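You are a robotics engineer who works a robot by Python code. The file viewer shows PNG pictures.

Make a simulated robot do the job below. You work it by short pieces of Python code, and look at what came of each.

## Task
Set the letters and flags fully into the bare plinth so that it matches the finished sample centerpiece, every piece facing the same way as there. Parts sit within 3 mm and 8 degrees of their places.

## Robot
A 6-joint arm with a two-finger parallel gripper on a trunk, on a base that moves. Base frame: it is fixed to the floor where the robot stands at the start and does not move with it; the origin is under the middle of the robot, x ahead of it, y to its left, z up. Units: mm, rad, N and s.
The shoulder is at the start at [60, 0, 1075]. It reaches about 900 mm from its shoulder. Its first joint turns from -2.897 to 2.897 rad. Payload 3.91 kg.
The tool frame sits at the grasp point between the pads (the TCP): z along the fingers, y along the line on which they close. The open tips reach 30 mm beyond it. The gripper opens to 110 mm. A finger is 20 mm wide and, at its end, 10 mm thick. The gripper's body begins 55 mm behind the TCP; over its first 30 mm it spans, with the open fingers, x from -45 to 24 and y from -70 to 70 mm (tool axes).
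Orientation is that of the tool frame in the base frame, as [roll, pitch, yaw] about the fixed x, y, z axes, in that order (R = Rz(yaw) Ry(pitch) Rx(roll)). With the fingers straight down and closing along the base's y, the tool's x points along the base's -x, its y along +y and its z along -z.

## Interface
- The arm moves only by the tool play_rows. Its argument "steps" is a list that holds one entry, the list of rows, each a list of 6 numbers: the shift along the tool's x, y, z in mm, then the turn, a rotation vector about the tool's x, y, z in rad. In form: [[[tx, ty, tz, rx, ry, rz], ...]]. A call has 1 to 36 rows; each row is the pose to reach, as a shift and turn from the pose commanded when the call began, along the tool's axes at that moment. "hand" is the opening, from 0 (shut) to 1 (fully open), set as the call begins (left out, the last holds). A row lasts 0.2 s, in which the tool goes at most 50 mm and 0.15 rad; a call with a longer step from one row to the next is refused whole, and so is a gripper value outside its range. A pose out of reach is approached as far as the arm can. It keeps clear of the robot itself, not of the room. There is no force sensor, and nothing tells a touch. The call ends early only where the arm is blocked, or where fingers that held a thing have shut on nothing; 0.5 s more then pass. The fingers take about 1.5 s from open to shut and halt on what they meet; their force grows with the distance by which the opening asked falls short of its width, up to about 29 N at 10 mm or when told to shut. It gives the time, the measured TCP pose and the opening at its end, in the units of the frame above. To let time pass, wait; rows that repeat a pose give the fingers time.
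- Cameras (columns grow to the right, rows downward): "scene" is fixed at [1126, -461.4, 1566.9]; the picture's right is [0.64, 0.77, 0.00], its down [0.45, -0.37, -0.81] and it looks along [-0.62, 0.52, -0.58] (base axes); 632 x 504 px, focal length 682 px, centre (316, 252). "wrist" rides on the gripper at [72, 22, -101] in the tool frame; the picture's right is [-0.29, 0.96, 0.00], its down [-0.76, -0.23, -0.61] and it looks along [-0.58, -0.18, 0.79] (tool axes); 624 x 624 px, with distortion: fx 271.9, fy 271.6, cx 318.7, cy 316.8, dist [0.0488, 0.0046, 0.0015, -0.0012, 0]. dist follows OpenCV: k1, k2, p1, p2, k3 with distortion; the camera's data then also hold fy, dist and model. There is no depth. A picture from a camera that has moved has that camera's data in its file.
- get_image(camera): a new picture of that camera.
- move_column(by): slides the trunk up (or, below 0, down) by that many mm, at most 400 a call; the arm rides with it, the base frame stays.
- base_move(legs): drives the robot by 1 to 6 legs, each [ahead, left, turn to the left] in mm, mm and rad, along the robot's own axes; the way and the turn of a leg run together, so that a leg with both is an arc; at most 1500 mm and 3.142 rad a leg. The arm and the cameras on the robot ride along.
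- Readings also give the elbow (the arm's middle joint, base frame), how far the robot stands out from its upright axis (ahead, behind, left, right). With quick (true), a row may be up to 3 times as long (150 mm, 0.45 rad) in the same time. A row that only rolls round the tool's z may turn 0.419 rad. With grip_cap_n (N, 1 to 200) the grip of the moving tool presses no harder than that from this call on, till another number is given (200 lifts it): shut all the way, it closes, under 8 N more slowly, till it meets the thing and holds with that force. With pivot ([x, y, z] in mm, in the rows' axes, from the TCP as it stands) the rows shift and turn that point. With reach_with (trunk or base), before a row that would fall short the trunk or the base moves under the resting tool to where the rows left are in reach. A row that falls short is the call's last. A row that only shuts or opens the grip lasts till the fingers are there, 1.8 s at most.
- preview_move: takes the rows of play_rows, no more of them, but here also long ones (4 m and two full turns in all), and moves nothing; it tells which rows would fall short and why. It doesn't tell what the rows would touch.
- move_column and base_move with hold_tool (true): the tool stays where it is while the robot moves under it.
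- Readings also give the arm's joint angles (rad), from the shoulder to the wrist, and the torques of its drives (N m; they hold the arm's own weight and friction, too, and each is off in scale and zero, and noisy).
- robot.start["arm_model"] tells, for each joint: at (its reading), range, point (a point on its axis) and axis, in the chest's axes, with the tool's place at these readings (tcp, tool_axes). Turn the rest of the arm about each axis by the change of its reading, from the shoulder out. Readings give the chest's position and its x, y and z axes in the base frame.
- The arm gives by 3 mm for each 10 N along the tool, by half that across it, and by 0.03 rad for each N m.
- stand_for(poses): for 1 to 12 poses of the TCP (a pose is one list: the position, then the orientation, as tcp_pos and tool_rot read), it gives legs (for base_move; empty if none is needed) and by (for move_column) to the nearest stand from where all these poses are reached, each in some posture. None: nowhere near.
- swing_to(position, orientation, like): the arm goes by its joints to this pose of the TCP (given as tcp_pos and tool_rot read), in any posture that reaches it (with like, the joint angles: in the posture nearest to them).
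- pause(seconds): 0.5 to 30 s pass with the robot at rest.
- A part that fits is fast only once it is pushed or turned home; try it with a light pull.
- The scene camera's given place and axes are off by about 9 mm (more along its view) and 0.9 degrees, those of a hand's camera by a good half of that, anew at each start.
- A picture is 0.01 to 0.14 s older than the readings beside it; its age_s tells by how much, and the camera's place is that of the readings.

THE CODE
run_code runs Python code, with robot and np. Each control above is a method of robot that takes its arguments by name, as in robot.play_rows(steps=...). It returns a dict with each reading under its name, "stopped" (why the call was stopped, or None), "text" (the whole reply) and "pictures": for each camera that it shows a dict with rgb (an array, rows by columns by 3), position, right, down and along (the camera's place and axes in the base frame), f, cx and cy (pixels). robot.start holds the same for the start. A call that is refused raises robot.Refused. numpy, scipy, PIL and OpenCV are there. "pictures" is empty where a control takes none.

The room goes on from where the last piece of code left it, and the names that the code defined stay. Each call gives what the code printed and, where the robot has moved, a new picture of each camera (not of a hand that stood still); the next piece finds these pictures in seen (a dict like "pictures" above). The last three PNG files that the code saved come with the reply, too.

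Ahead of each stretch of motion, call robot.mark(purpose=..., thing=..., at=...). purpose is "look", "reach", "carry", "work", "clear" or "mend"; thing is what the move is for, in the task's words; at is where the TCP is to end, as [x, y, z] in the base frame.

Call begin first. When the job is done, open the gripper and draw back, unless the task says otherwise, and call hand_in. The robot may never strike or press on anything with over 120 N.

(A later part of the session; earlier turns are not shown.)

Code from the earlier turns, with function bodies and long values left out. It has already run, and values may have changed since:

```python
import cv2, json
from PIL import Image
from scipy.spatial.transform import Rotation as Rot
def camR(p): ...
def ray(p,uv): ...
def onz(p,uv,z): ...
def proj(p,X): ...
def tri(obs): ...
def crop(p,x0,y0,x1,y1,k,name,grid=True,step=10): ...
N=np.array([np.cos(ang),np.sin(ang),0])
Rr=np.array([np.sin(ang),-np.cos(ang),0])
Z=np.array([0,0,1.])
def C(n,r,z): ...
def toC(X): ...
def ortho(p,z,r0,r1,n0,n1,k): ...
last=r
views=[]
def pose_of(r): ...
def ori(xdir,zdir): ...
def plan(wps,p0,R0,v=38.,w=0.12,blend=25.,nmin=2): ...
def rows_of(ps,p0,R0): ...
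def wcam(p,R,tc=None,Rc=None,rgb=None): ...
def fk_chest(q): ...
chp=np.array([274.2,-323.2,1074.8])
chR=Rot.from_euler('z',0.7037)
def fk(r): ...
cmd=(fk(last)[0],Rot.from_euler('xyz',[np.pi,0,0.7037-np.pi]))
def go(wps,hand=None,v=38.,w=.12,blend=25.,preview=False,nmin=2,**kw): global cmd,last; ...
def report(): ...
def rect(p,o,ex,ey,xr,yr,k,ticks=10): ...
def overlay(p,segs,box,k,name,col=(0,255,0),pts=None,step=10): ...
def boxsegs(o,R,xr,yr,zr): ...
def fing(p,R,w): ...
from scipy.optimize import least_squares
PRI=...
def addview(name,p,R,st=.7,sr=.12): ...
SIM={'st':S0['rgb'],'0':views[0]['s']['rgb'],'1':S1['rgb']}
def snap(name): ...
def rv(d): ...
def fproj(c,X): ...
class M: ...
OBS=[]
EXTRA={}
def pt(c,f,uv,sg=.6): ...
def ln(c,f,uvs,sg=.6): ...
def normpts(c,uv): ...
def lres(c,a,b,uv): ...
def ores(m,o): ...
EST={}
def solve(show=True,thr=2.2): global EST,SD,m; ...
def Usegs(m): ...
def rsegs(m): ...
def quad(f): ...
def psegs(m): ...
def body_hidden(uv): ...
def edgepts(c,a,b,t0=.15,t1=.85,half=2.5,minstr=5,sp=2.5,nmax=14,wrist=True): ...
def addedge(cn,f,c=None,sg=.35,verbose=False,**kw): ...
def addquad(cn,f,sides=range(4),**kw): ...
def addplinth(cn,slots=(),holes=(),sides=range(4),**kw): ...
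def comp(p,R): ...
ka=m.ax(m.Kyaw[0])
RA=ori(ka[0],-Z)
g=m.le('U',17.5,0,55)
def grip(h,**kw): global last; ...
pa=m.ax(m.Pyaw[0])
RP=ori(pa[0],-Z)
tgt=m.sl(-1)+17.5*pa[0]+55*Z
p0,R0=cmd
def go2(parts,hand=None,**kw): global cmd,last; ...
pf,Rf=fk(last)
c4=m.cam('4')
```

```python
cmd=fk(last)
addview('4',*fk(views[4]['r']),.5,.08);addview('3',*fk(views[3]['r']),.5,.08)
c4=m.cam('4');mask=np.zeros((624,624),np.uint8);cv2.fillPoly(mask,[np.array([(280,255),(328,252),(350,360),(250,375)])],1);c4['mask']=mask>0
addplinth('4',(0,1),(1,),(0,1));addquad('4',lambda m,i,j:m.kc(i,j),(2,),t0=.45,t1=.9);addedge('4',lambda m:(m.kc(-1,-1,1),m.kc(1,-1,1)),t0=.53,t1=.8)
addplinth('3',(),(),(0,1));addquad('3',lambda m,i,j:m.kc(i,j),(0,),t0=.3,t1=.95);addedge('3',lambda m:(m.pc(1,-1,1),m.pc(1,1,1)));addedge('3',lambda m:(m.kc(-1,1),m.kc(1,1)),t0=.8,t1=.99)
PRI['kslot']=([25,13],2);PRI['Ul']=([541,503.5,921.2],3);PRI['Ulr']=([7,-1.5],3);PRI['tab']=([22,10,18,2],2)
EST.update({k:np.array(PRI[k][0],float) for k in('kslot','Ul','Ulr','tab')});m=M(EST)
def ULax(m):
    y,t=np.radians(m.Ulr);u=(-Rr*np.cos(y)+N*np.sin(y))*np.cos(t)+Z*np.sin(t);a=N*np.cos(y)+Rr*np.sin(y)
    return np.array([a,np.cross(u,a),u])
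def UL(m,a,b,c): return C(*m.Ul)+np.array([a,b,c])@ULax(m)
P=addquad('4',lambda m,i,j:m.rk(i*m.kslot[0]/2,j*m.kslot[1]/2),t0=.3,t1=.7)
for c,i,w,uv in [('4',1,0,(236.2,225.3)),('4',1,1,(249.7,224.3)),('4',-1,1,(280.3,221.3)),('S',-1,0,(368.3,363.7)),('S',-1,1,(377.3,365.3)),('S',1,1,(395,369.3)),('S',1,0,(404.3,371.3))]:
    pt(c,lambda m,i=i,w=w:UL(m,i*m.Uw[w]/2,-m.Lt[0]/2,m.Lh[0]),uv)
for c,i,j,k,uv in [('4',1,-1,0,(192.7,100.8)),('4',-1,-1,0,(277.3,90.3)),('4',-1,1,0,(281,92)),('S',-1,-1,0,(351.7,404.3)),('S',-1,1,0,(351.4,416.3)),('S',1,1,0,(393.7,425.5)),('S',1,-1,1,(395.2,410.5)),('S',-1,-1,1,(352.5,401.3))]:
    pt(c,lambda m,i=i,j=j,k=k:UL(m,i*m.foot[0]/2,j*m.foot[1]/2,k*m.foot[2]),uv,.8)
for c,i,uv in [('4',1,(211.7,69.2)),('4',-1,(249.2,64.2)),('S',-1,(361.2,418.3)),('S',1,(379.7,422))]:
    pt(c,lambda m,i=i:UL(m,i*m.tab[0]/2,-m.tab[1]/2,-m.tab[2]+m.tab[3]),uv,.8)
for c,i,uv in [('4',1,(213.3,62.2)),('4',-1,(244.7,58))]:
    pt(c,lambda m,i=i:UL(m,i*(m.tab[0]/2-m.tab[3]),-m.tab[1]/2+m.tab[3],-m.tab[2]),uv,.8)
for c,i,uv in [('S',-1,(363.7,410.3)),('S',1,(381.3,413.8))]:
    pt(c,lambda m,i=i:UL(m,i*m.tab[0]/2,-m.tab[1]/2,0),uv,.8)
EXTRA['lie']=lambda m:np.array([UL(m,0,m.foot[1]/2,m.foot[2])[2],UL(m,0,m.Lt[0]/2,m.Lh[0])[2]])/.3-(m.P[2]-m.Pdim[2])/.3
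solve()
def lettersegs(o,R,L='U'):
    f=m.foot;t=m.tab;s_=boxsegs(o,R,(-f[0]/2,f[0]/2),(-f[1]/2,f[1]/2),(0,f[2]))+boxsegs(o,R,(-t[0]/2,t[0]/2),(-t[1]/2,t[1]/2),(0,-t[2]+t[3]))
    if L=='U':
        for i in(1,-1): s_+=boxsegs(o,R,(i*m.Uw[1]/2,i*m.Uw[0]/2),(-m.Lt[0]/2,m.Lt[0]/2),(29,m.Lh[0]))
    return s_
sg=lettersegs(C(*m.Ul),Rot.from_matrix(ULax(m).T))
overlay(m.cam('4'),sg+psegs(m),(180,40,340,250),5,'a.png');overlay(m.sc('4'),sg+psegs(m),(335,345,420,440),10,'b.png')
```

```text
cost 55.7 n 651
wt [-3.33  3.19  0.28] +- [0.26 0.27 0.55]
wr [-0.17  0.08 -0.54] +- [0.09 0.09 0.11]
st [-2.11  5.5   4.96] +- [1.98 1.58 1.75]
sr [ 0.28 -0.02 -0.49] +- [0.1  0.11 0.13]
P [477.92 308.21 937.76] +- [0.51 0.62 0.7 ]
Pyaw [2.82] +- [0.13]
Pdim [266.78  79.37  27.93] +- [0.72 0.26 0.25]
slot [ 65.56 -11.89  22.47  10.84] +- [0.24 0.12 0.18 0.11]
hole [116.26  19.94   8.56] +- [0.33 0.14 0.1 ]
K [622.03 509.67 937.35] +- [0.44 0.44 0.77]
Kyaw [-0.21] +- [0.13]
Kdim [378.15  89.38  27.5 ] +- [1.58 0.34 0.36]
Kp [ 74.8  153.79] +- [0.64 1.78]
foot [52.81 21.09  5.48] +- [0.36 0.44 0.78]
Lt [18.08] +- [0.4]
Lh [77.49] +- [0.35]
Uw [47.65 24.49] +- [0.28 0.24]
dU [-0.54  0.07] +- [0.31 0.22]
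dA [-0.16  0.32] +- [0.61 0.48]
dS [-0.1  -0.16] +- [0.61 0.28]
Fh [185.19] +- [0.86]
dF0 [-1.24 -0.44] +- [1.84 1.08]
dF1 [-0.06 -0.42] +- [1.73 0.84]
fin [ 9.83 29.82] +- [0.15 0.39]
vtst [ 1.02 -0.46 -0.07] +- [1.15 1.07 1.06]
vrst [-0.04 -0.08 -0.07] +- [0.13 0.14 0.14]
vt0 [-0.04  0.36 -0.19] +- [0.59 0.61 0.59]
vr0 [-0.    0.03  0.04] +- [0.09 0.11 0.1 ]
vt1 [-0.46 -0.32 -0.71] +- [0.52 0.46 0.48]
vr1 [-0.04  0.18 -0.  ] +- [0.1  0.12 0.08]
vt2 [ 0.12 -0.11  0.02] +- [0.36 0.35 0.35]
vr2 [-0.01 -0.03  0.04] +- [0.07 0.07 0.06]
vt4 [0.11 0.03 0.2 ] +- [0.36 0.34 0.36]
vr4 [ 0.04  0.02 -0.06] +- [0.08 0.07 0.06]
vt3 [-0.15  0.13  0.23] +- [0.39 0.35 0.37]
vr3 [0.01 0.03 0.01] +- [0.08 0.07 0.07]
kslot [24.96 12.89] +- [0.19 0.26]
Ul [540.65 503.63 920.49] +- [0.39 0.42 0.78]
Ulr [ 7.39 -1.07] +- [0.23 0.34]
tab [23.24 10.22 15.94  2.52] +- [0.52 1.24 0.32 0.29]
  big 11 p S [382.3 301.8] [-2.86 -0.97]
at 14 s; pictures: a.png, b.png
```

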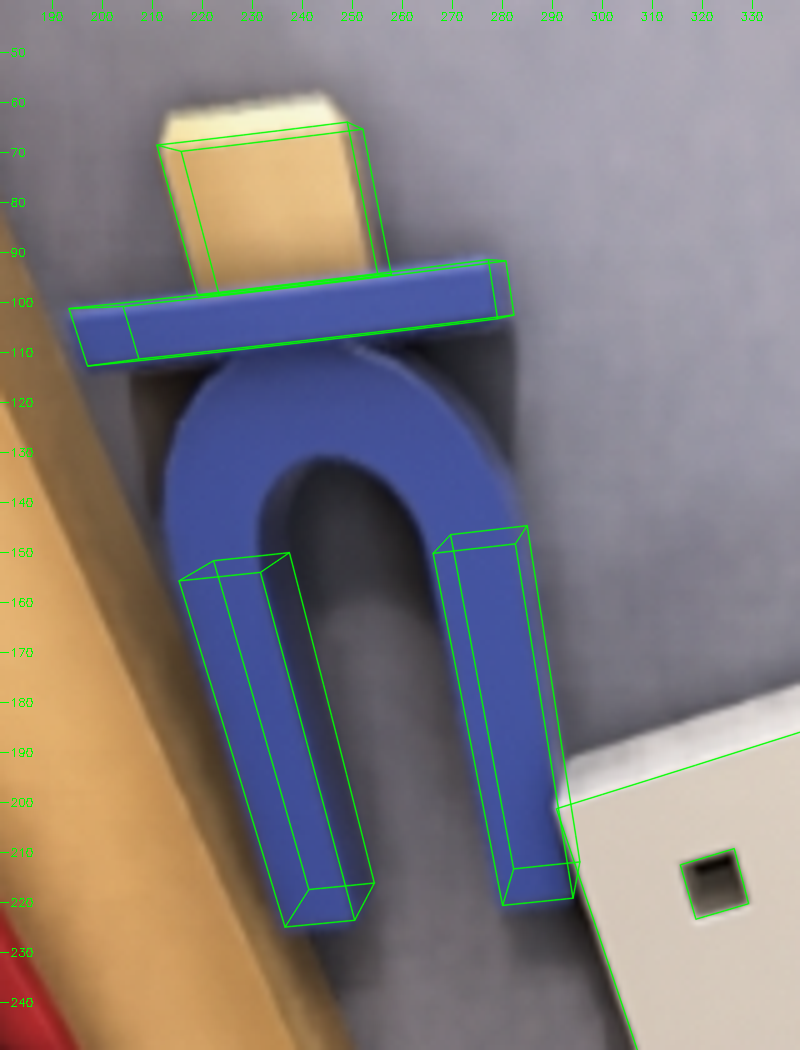

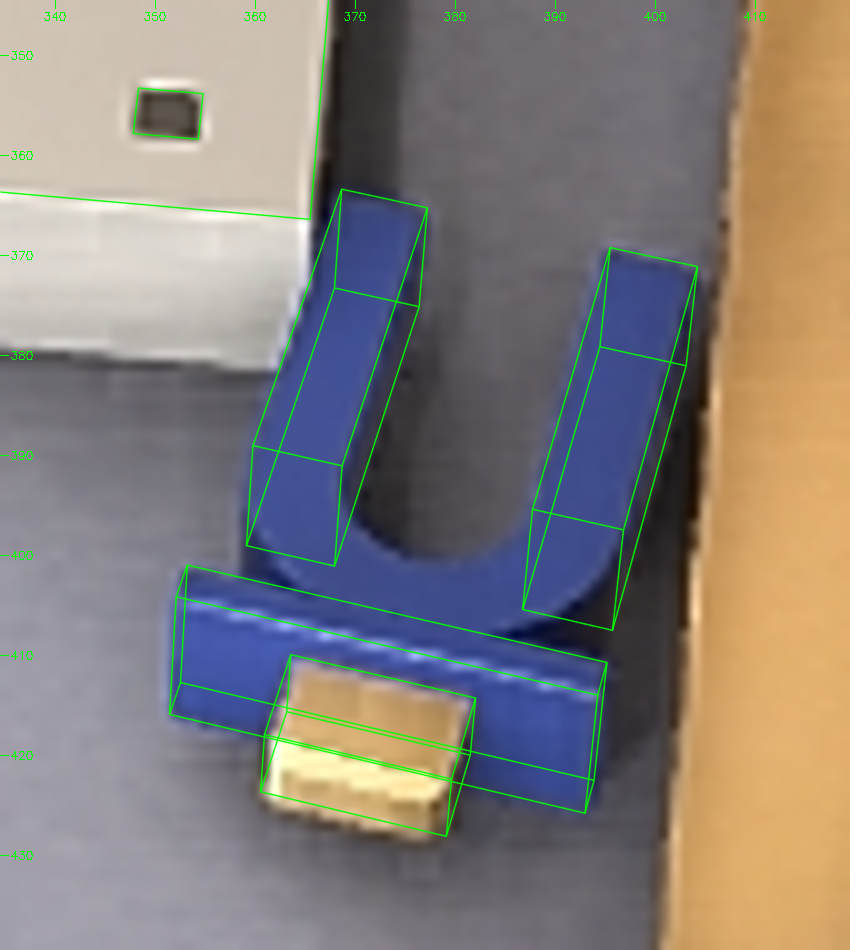

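```python
def fkq(q):
    p,R=fk_chest(q);return chp+(75.0-last['trunk travel left (down, up)'][1])*Z+chR.apply(p),chR*R
JI=[0,1,3,4,5,6]
def ik(p,R,q0):
    def f(x):
        q=np.zeros(7);q[JI]=x;a,b=fkq(q);return np.r_[(a-p)/100,(b*R.inv()).as_rotvec()]
    r=least_squares(f,np.array(q0)[JI],method='lm');q=np.zeros(7);q[JI]=r.x;return q,np.abs(r.fun).max()
def ikpath(ps,q0,every=1):
    q=np.array(q0)
    for i,(p,R) in enumerate(ps):
        qn,e=ik(p,R,q)
        if i%every==0 or i==len(ps)-1: print(i,toC(p).round(),qn,'dq %.2f'%np.abs(qn-q).max(),'' if e<1e-4 else 'FAIL')
        q=qn
    return q
def ugrasp(tau):
    t=np.radians(tau)
    return np.array([-18.04,6-10*np.sin(t)-30*np.cos(t),27.5+10*np.cos(t)+30*np.sin(t)]),ori([0,-np.sin(t),-np.cos(t)],[0,np.cos(t),-np.sin(t)])
def boxpts(xr,yr,zr,d=2.):
    g=[np.linspace(a,b,max(2,int(abs(b-a)/d)+1)) for a,b in(xr,yr,zr)];G=np.stack(np.meshgrid(*g,indexing='ij'),-1)
    k=np.ones(G.shape[:3],bool);k[1:-1,1:-1,1:-1]=False;return G[k]
def handpts(w):
    d={}
    d['fing']=np.vstack([boxpts((-10,10),(s_*w/2,s_*(w/2+th)),zr,1.) for s_ in(1,-1) for th,zr in((10,(10,30)),(15,(-55,10)))])
    d['body']=np.vstack([boxpts((-25,25),(-70,70),(-115,-55),3),boxpts((-46,-24),(-18,18),(-100,-55),3),boxpts((-42,42),(-42,42),(-160,-112),4),boxpts((-52,52),(-52,52),(-255,-160),5)])
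    d['cam']=boxpts((52,96),(4,46),(-130,-86),3)
    return d
def boxd(X,o,ax,lo,hi):
    q=(X-o)@ax.T;e=np.maximum(np.array(lo)-q,q-np.array(hi));return (np.linalg.norm(np.maximum(e,0),axis=1)+np.minimum(e.max(1),0)).min()
pa=m.ax(m.Pyaw[0]);ka=m.ax(m.Kyaw[0]);RPl=Rot.from_matrix(pa.T)
def letterbox(o,ax): return (o,ax,(-26.5,-11,0),(26.5,11,78))
WORLD=dict(plinth=(m.pl(0,0),pa,(-133.4,-39.7,-28),(133.4,39.7,0)),rack=(m.rk(0,0),ka,(-189,-44.7,-28),(189,44.7,0)),table=(C(0,0,910),m.ax(0),(-100,398,-100),(1500,1100,0)),
  A=letterbox(m.le('A',0,0,0),ka),S=letterbox(m.le('S',0,0,0),ka),
  f0=(m.rk(-155,0),ka,(-6,-6,0),(6,88,186)),f1=(m.rk(154,0),ka,(-6,-6,0),(6,88,186)),sample=(C(795,515,910),m.ax(0),(-140,-25,0),(140,90,110)),sflag=(C(857,515,910),m.ax(0),(-210,-8,0),(210,8,215)))
def clear(ps,w,held=None,thr=25):
    H=handpts(w);res={}
    if held is not None: H['held']=held
    for i,(p,R) in enumerate(ps):
        for k,X in H.items():
            Y=p+R.apply(X)
            for n,b in WORLD.items():
                d=boxd(Y,*b)
                if d<res.get((k,n),(thr,0))[0]: res[(k,n)]=(round(float(d),1),i)
    print(res)
RU=Rot.from_matrix(ULax(m).T);oU=C(*m.Ul)
for tau in(15,20):
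    gp,gR=ugrasp(tau);G=(oU+RU.apply(gp),RU*gR);F=(m.sl(-1)+RPl.apply(gp),RPl*gR)
    print(tau,toC(G[0]),toC(F[0]));clear([G],23);clear([G],11.6);clear([F],23)
q=ikpath([G],last['joint angles'])
ps=plan([(G[0]+75*Z,G[1]),(F[0]+60*Z+20*Rr,F[1]),F],*G)
ikpath(ps,q)
```

```text
15 [528.6  456.3  945.22] [436.4  226.55 982.69]
{('fing', 'plinth'): (4.0, 0), ('fing', 'rack'): (21.6, 0), ('fing', 'table'): (3.6, 0), ('body', 'A'): (7.8, 0), ('body', 'f0'): (22.9, 0)}
{('fing', 'plinth'): (5.0, 0), ('fing', 'table'): (3.6, 0), ('body', 'A'): (7.8, 0), ('body', 'f0'): (22.9, 0)}
{}
20 [528.89 454.08 945.22] [436.36 226.55 984.92]
{('fing', 'plinth'): (2.3, 0), ('fing', 'rack'): (21.4, 0), ('fing', 'table'): (3.6, 0), ('body', 'A'): (6.5, 0), ('body', 'f0'): (21.5, 0)}
{('fing', 'plinth'): (3.2, 0), ('fing', 'table'): (3.6, 0), ('body', 'A'): (6.5, 0), ('body', 'f0'): (21.5, 0)}
{}
0 [529. 454. 945.] [-0.09  0.75  0.    1.45 -0.42  1.06 -1.12] dq 0.49 
0 [529. 454. 954.] [-0.09  0.74  0.    1.45 -0.41  1.07 -1.13] dq 0.02 
1 [529. 454. 982.] [-0.09  0.69  0.    1.43 -0.4   1.14 -1.16] dq 0.06 
2 [ 528.  452. 1014.] [-0.09  0.64  0.    1.41 -0.38  1.2  -1.18] dq 0.06 
3 [ 524.  442. 1022.] [-0.09  0.59  0.    1.44 -0.33  1.16 -1.14] dq 0.05 
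4 [ 518.  430. 1023.] [-0.09  0.54  0.    1.5  -0.27  1.08 -1.08] dq 0.08 
5 [ 513.  418. 1024.] [-0.09  0.5   0.    1.56 -0.22  1.   -1.02] dq 0.08 
6 [ 508.  406. 1026.] [-0.1   0.46  0.    1.62 -0.17  0.91 -0.96] dq 0.09 
7 [ 502.  394. 1027.] [-0.11  0.41  0.    1.68 -0.12  0.82 -0.9 ] dq 0.09 
8 [ 497.  382. 1029.] [-0.12  0.37  0.    1.75 -0.08  0.72 -0.84] dq 0.10 
9 [ 492.  370. 1030.] [-0.13  0.34  0.    1.81 -0.04  0.61 -0.77] dq 0.11 
10 [ 486.  358. 1032.] [-0.15  0.3   0.    1.88 -0.02  0.5  -0.69] dq 0.11 
11 [ 481.  346. 1033.] [-0.18  0.27  0.    1.94 -0.01  0.38 -0.59] dq 0.12 
12 [ 475.  334. 1034.] [-0.22  0.25  0.    2.   -0.07  0.26 -0.43] dq 0.16 
13 [ 470.  322. 1036.] [-0.26  0.24  0.    2.06 -0.33  0.14 -0.05] dq 0.38 
14 [ 465.  310. 1037.] [-0.32  0.23  0.    2.11 -1.49  0.09  1.23] dq 1.28 
15 [ 459.  298. 1039.] [-0.38  0.23  0.    2.16 -2.2   0.2   2.06] dq 0.84 
16 [ 454.  286. 1040.] [-0.46  0.25  0.    2.2  -2.33  0.35  2.33] dq 0.26 
17 [ 449.  274. 1042.] [-0.54  0.28  0.    2.22 -2.34  0.51  2.47] dq 0.16 
18 [ 443.  262. 1043.] [-0.63  0.32  0.    2.24 -2.31  0.66  2.59] dq 0.16 
19 [ 438.  250. 1042.] [-0.71  0.38  0.    2.24 -2.26  0.82  2.69] dq 0.15 
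20 [ 436.  238. 1020.] [-0.76  0.49  0.    2.23 -2.26  0.93  2.8 ] dq 0.11 
21 [436. 229. 994.] [-0.79  0.6   0.    2.21 -2.28  0.99  2.88] dq 0.11 
22 [436. 227. 985.] [-0.8   0.64  0.    2.21 -2.29  1.01  2.9 ] dq 0.04
at 14 s; pictures: none, as the robot has not moved
```

```python
gp,gR=ugrasp(16);G=(oU+RU.apply(gp),RU*gR)
robot.mark(purpose="mend",thing="letter U",at=G[0].round().tolist())
pre=(G[0]+36*Z-1.5*ULax(m)[2],G[1])
clear(plan([pre],*cmd),23)
go([pre],hand=0.21,v=22,w=.08)
v=snap('preU2')
sg=lettersegs(oU,RU)
overlay(m.cam('5'),sg+psegs(m)+fing(*G,23),(170,100,470,380),4,'a.png');overlay(m.sc('5'),sg+psegs(m)+fing(*m.tool('5'),last['width']),(325,300,425,440),8,'b.png')
```

```text
{('fing', 'plinth'): (18.0, 4), ('body', 'A'): (14.1, 4), ('body', 'f0'): (24.7, 4)}
rows 7
stopped None t 15.4 cmd(n,r,z) [528.47 457.33 981.27] width 23.1 trunk [-515.0, 75.0]
  read-cmd [-0.51  0.87 -0.47] [-0.02  0.09 -0.02]  fk-cmd [-0.27  0.87  0.3 ] [-0.09  0.14  0.04]
  q [-0.052, 0.675, 0.0, 1.443, -0.332, 1.1, -1.225] tq [-0.25, -15.72, -0.13, -5.98, -0.43, 0.06, -0.03]
view 5 preU2  cam-cmd [-0.15  1.62 -0.15]
at 15 s; pictures: scene, wrist, a.png, b.png
```

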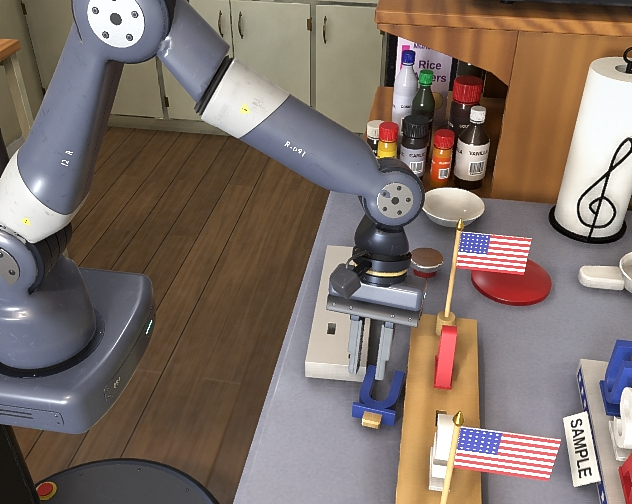

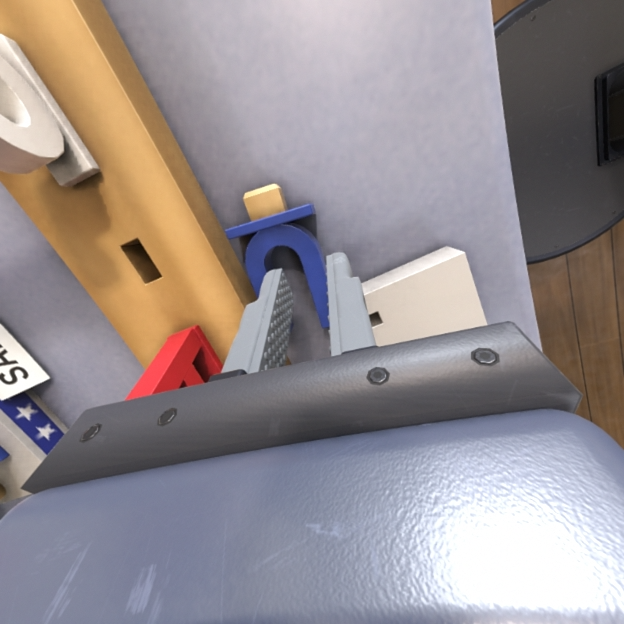

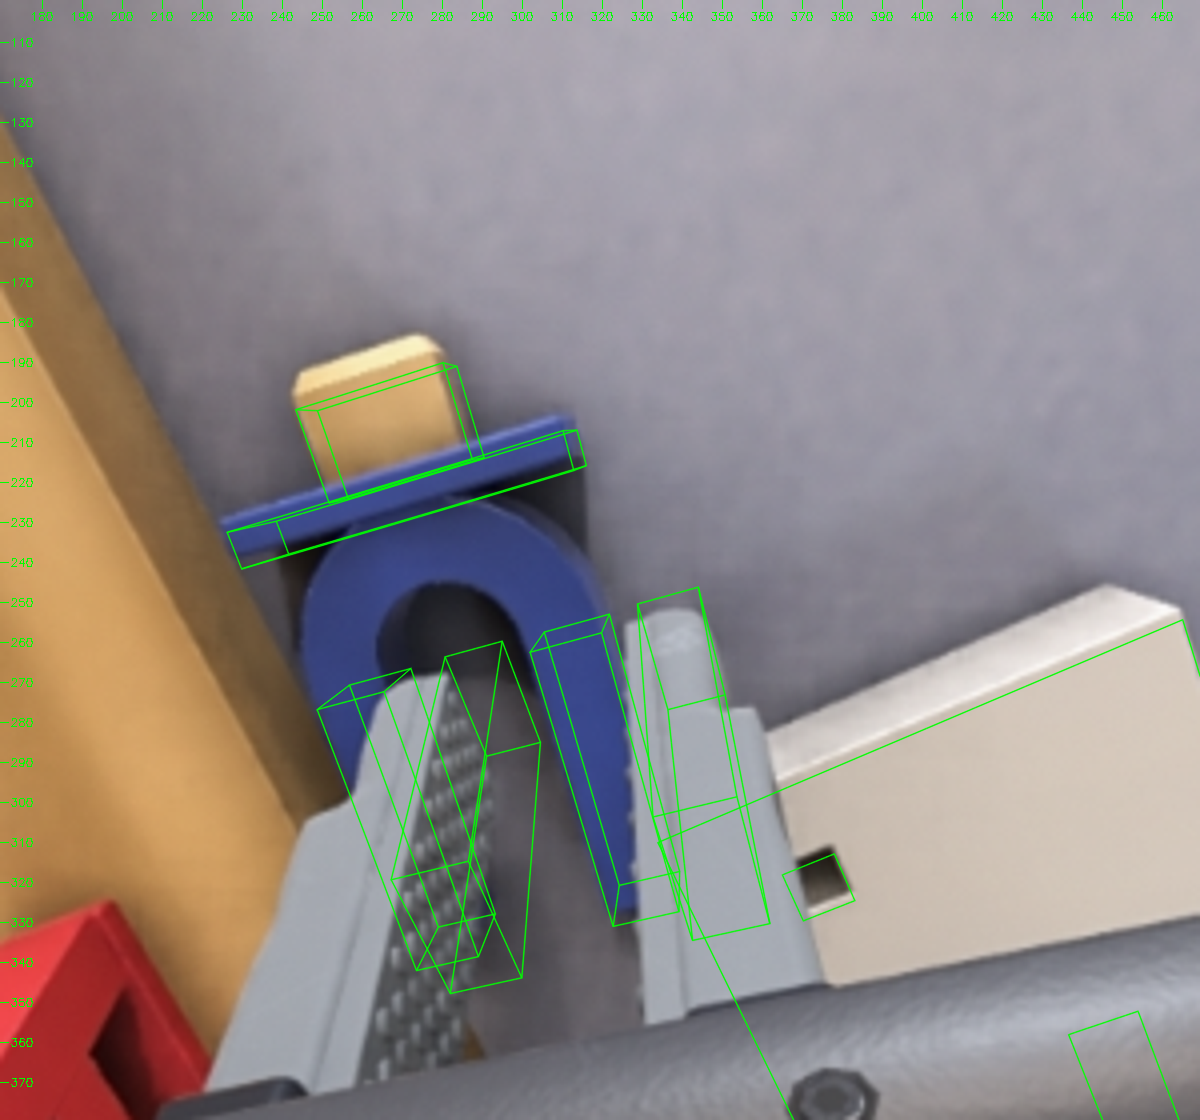

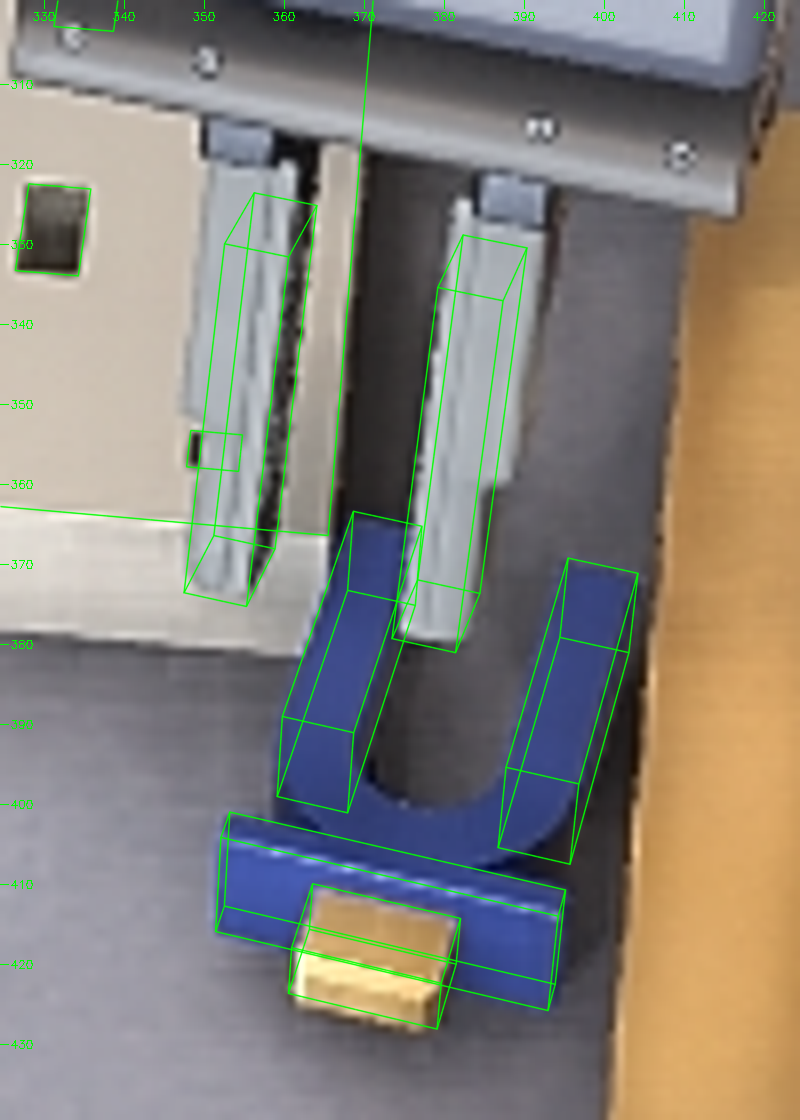

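```python
for n in '234': addview(n,*fk(views[int(n)]['r']),.9,.15)
addview('5',*fk(views[5]['r']),.9,.15)
n5=len(OBS)
pt('5',lambda m:m.pc(1,-1),(464.3,251.7));pt('5',lambda m:m.pc(1,-1,1),(446.2,245.6));pt('5',lambda m:m.ho(1,1,-1),(377.5,310.5))
pt('5',lambda m:UL(m,-m.foot[0]/2,-m.foot[1]/2,0),(309,203));pt('5',lambda m:UL(m,m.foot[0]/2,-m.foot[1]/2,0),(224.3,229.3))
solve(False)
P=addquad('5',lambda m,i,j:m.rk(i*m.kslot[0]/2,j*m.kslot[1]/2),t0=.3,t1=.7)+addedge('5',lambda m:(m.pc(1,-1,1),m.pc(1,1,1)),t0=.1,t1=.6)+addedge('5',lambda m:(m.pc(1,-1),m.pc(-1,-1)),t0=.02,t1=.2)
P+=addedge('5',lambda m:(m.kc(-1,1),m.kc(1,1)),t0=.4,t1=.62)+addedge('5',lambda m:(m.kc(-1,-1,1),m.kc(1,-1,1)),t0=.52,t1=.9)+addedge('5',lambda m:(UL(m,-m.foot[0]/2,-m.foot[1]/2,0),UL(m,m.foot[0]/2,-m.foot[1]/2,0)))
solve(['wt','wr','P','Pyaw','K','Ul','Ulr']+[a+n for n in '012345' for a in('vt','vr')])
for n in '012345': print(n,toC(m.d['vt'+n]),toC(m.d['vr'+n]))
RU=Rot.from_matrix(ULax(m).T);oU=C(*m.Ul);G=(oU+RU.apply(gp),RU*gR)
overlay(m.cam('5'),lettersegs(oU,RU)+psegs(m)+rsegs(m),(0,50,500,380),3,'a.png',pts=P,step=20)
```

```text
cost 57.2 n 661
  big 11 p S [382.3 301.8] [-2.76 -0.98]
cost 62.5 n 744
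wt [-3.35  3.26  0.23] +- [0.27 0.29 0.56]
wr [-0.15  0.09 -0.51] +- [0.09 0.1  0.12]
P [478.05 308.55 938.03] +- [0.58 0.74 0.78]
Pyaw [2.79] +- [0.14]
K [621.98 510.06 937.55] +- [0.61 0.52 0.83]
vt0 [ 0.02  0.37 -0.15] +- [0.6  0.62 0.6 ]
vr0 [0.01 0.02 0.03] +- [0.09 0.11 0.1 ]
vt1 [-0.24 -0.4  -0.71] +- [0.52 0.51 0.52]
vr1 [-0.05  0.17 -0.01] +- [0.1  0.12 0.09]
vt2 [ 0.25 -0.37  0.15] +- [0.55 0.53 0.51]
vr2 [-0.01 -0.04  0.05] +- [0.13 0.1  0.08]
vt4 [ 0.4  -0.26  0.29] +- [0.48 0.48 0.46]
vr4 [ 0.08  0.04 -0.08] +- [0.13 0.11 0.08]
vt3 [-0.08 -0.06  0.25] +- [0.61 0.54 0.52]
vr3 [0.02 0.05 0.02] +- [0.14 0.1  0.1 ]
Ul [540.72 503.82 920.82] +- [0.5  0.46 0.85]
Ulr [ 7.42 -1.18] +- [0.22 0.33]
vt5 [-0.84  1.08  0.59] +- [0.45 0.46 0.47]
vr5 [ 0.06 -0.01  0.03] +- [0.14 0.12 0.09]
  big 11 p S [382.3 301.8] [-2.83 -0.94]
  big 184 p 5 [309. 203.] [0.36 1.34]
0 [ 0.25 -0.27 -0.15] [ 0.02 -0.01  0.03]
1 [-0.45  0.15 -0.71] [ 0.07 -0.16 -0.01]
2 [-0.05  0.44  0.15] [-0.03  0.02  0.05]
3 [-0.1  -0.01  0.25] [ 0.05 -0.03  0.02]
4 [0.13 0.46 0.29] [ 0.09  0.02 -0.08]
5 [ 0.06 -1.36  0.59] [0.04 0.05 0.03]
at 15 s; pictures: a.png
```

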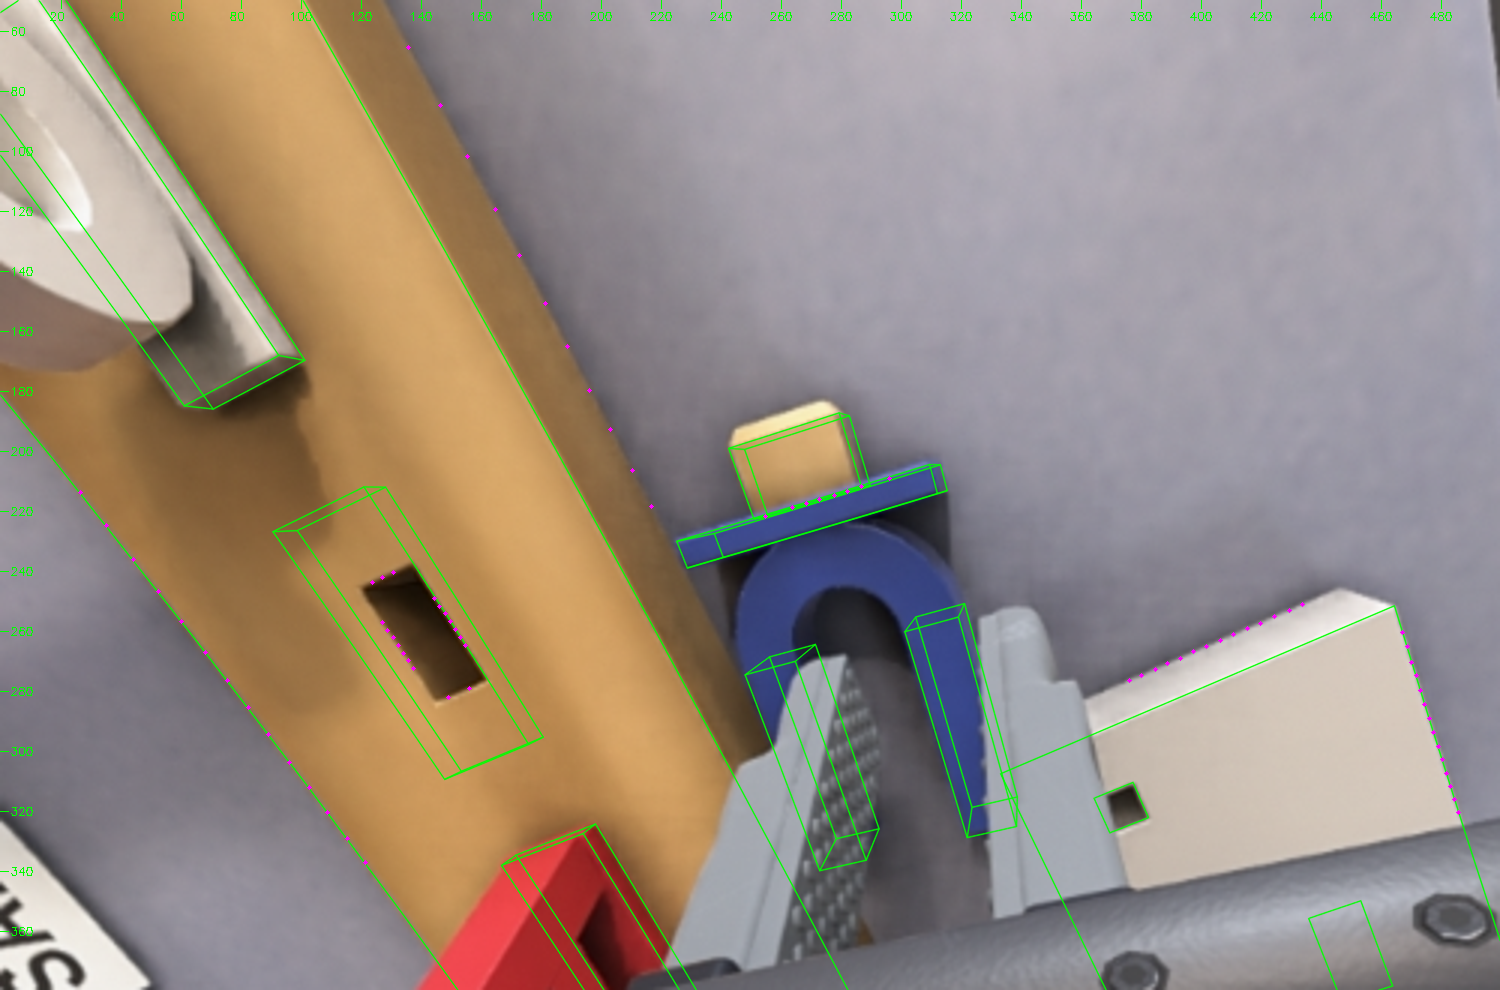

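```python
def vcomp(p,R,n=None):
    n=n or str(len(views)-1);pv,Rv=m.tool(n);c=views[int(n)]['cmd']
    return p-(pv-c[0]),(Rv*c[1].inv()).inv()*R
robot.mark(purpose="mend",thing="letter U",at=G[0].round().tolist())
go([vcomp(*G)],v=12)
if last['stopped'] is None and abs(toC(fk(last)[0]-cmd[0])[2])<2.5:
    grip(0)
v=snap('gripU2')
overlay(m.cam('6'),lettersegs(oU,RU)+psegs(m),(170,130,520,380),4,'a.png');overlay(m.sc('6'),lettersegs(oU,RU),(325,320,425,440),8,'b.png')
```

```text
rows 6
stopped None t 16.9 cmd(n,r,z) [528.98 456.47 944.59] width 23.1 trunk [-515.0, 75.0]
  read-cmd [-1.12 -0.31 -0.79] [-0.07  0.22 -0.23]  fk-cmd [-0.99  0.7   0.03] [-0.04  0.27 -0.32]
  q [-0.054, 0.74, 0.0, 1.466, -0.347, 1.021, -1.183] tq [-0.57, -16.14, -0.31, -6.02, -0.27, 0.21, -0.02]
stopped None t 17.7 cmd(n,r,z) [528.98 456.47 944.59] width 12.7 trunk [-515.0, 75.0]
  read-cmd [-1.06  1.31  1.31] [-0.07  0.22 -0.23]  fk-cmd [-0.48 -0.18  0.56] [-0.06  0.28 -0.24]
  q [-0.056, 0.74, 0.0, 1.464, -0.347, 1.023, -1.183] tq [0.15, -16.57, 0.02, -5.39, -0.25, 0.31, -0.05]
view 6 gripU2  cam-cmd [-1.09 -0.68  0.3 ]
at 18 s; pictures: scene, wrist, a.png, b.png
```

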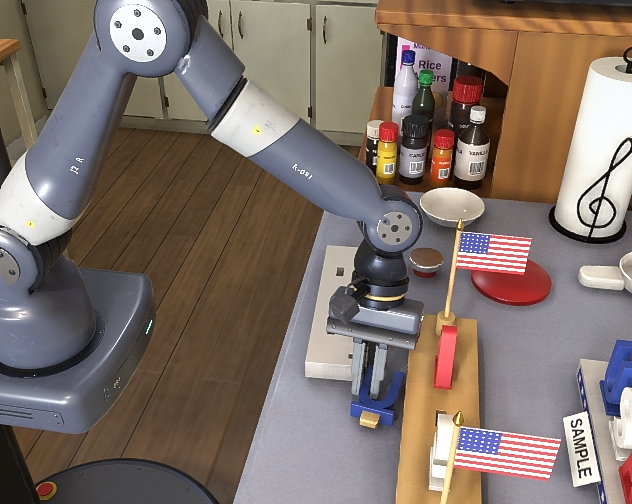

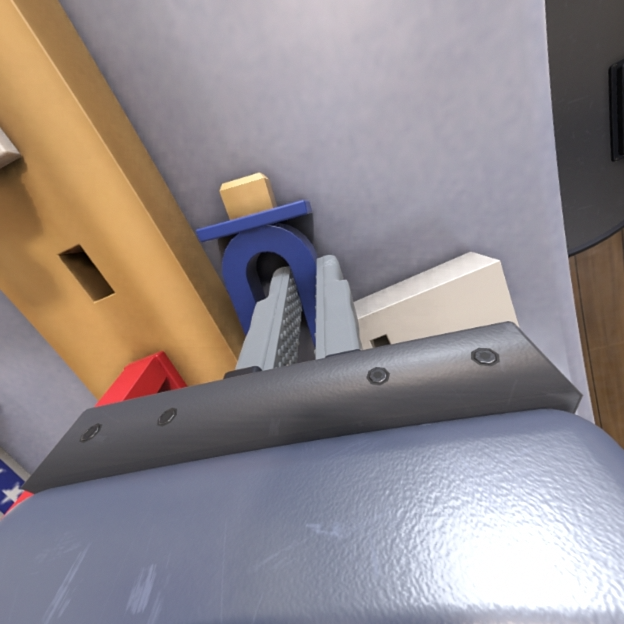

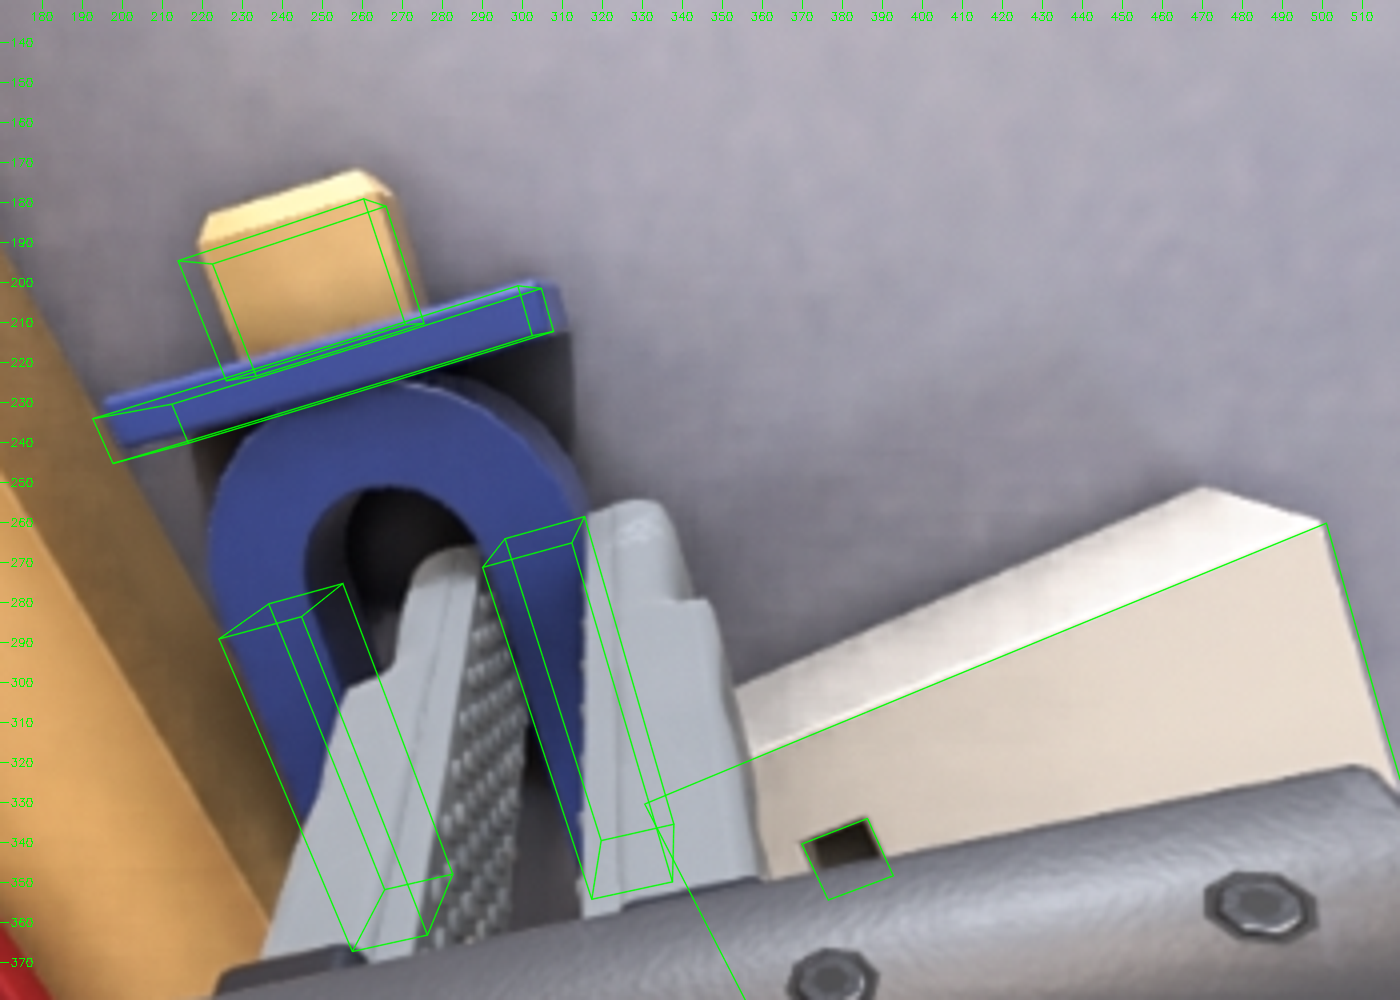

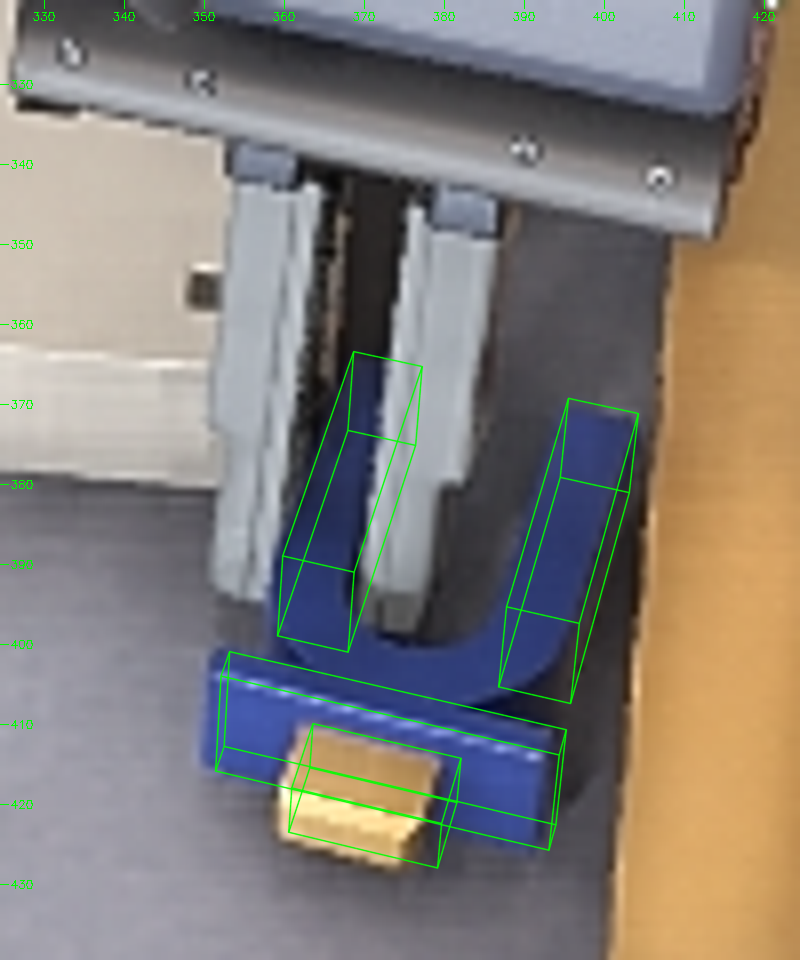

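```python
p0,R0=cmd
up=p0+90*Z-12*N
robot.mark(purpose="mend",thing="letter U",at=up.round().tolist())
go([(p0+40*Z+1.0*N+3*Rr,R0),(up,R0)],v=16,blend=12)
v=snap('liftU2')
pv,Rv=m.tool('7');RUh=Rv*gR.inv();oUh=pv-RUh.apply(gp)
overlay(m.cam('7'),lettersegs(oUh,RUh)+psegs(m),(170,130,520,380),4,'a.png');overlay(m.sc('7'),lettersegs(oUh,RUh),(315,260,415,390),8,'b.png')
```

```text
rows 8
stopped None t 20.4 cmd(n,r,z) [ 516.98  456.47 1034.59] width 12.7 trunk [-515.0, 75.0]
  read-cmd [ 0.    0.31 -1.19] [-0.05  0.1  -0.27]  fk-cmd [ 0.86  0.36 -0.96] [-0.03  0.15 -0.21]
  q [-0.056, 0.576, 0.0, 1.424, -0.314, 1.218, -1.258] tq [0.41, -14.37, -0.13, -6.69, -0.35, 0.14, -0.08]
view 7 liftU2  cam-cmd [ 1.34  1.19 -1.1 ]
at 20 s; pictures: scene, wrist, a.png, b.png
```

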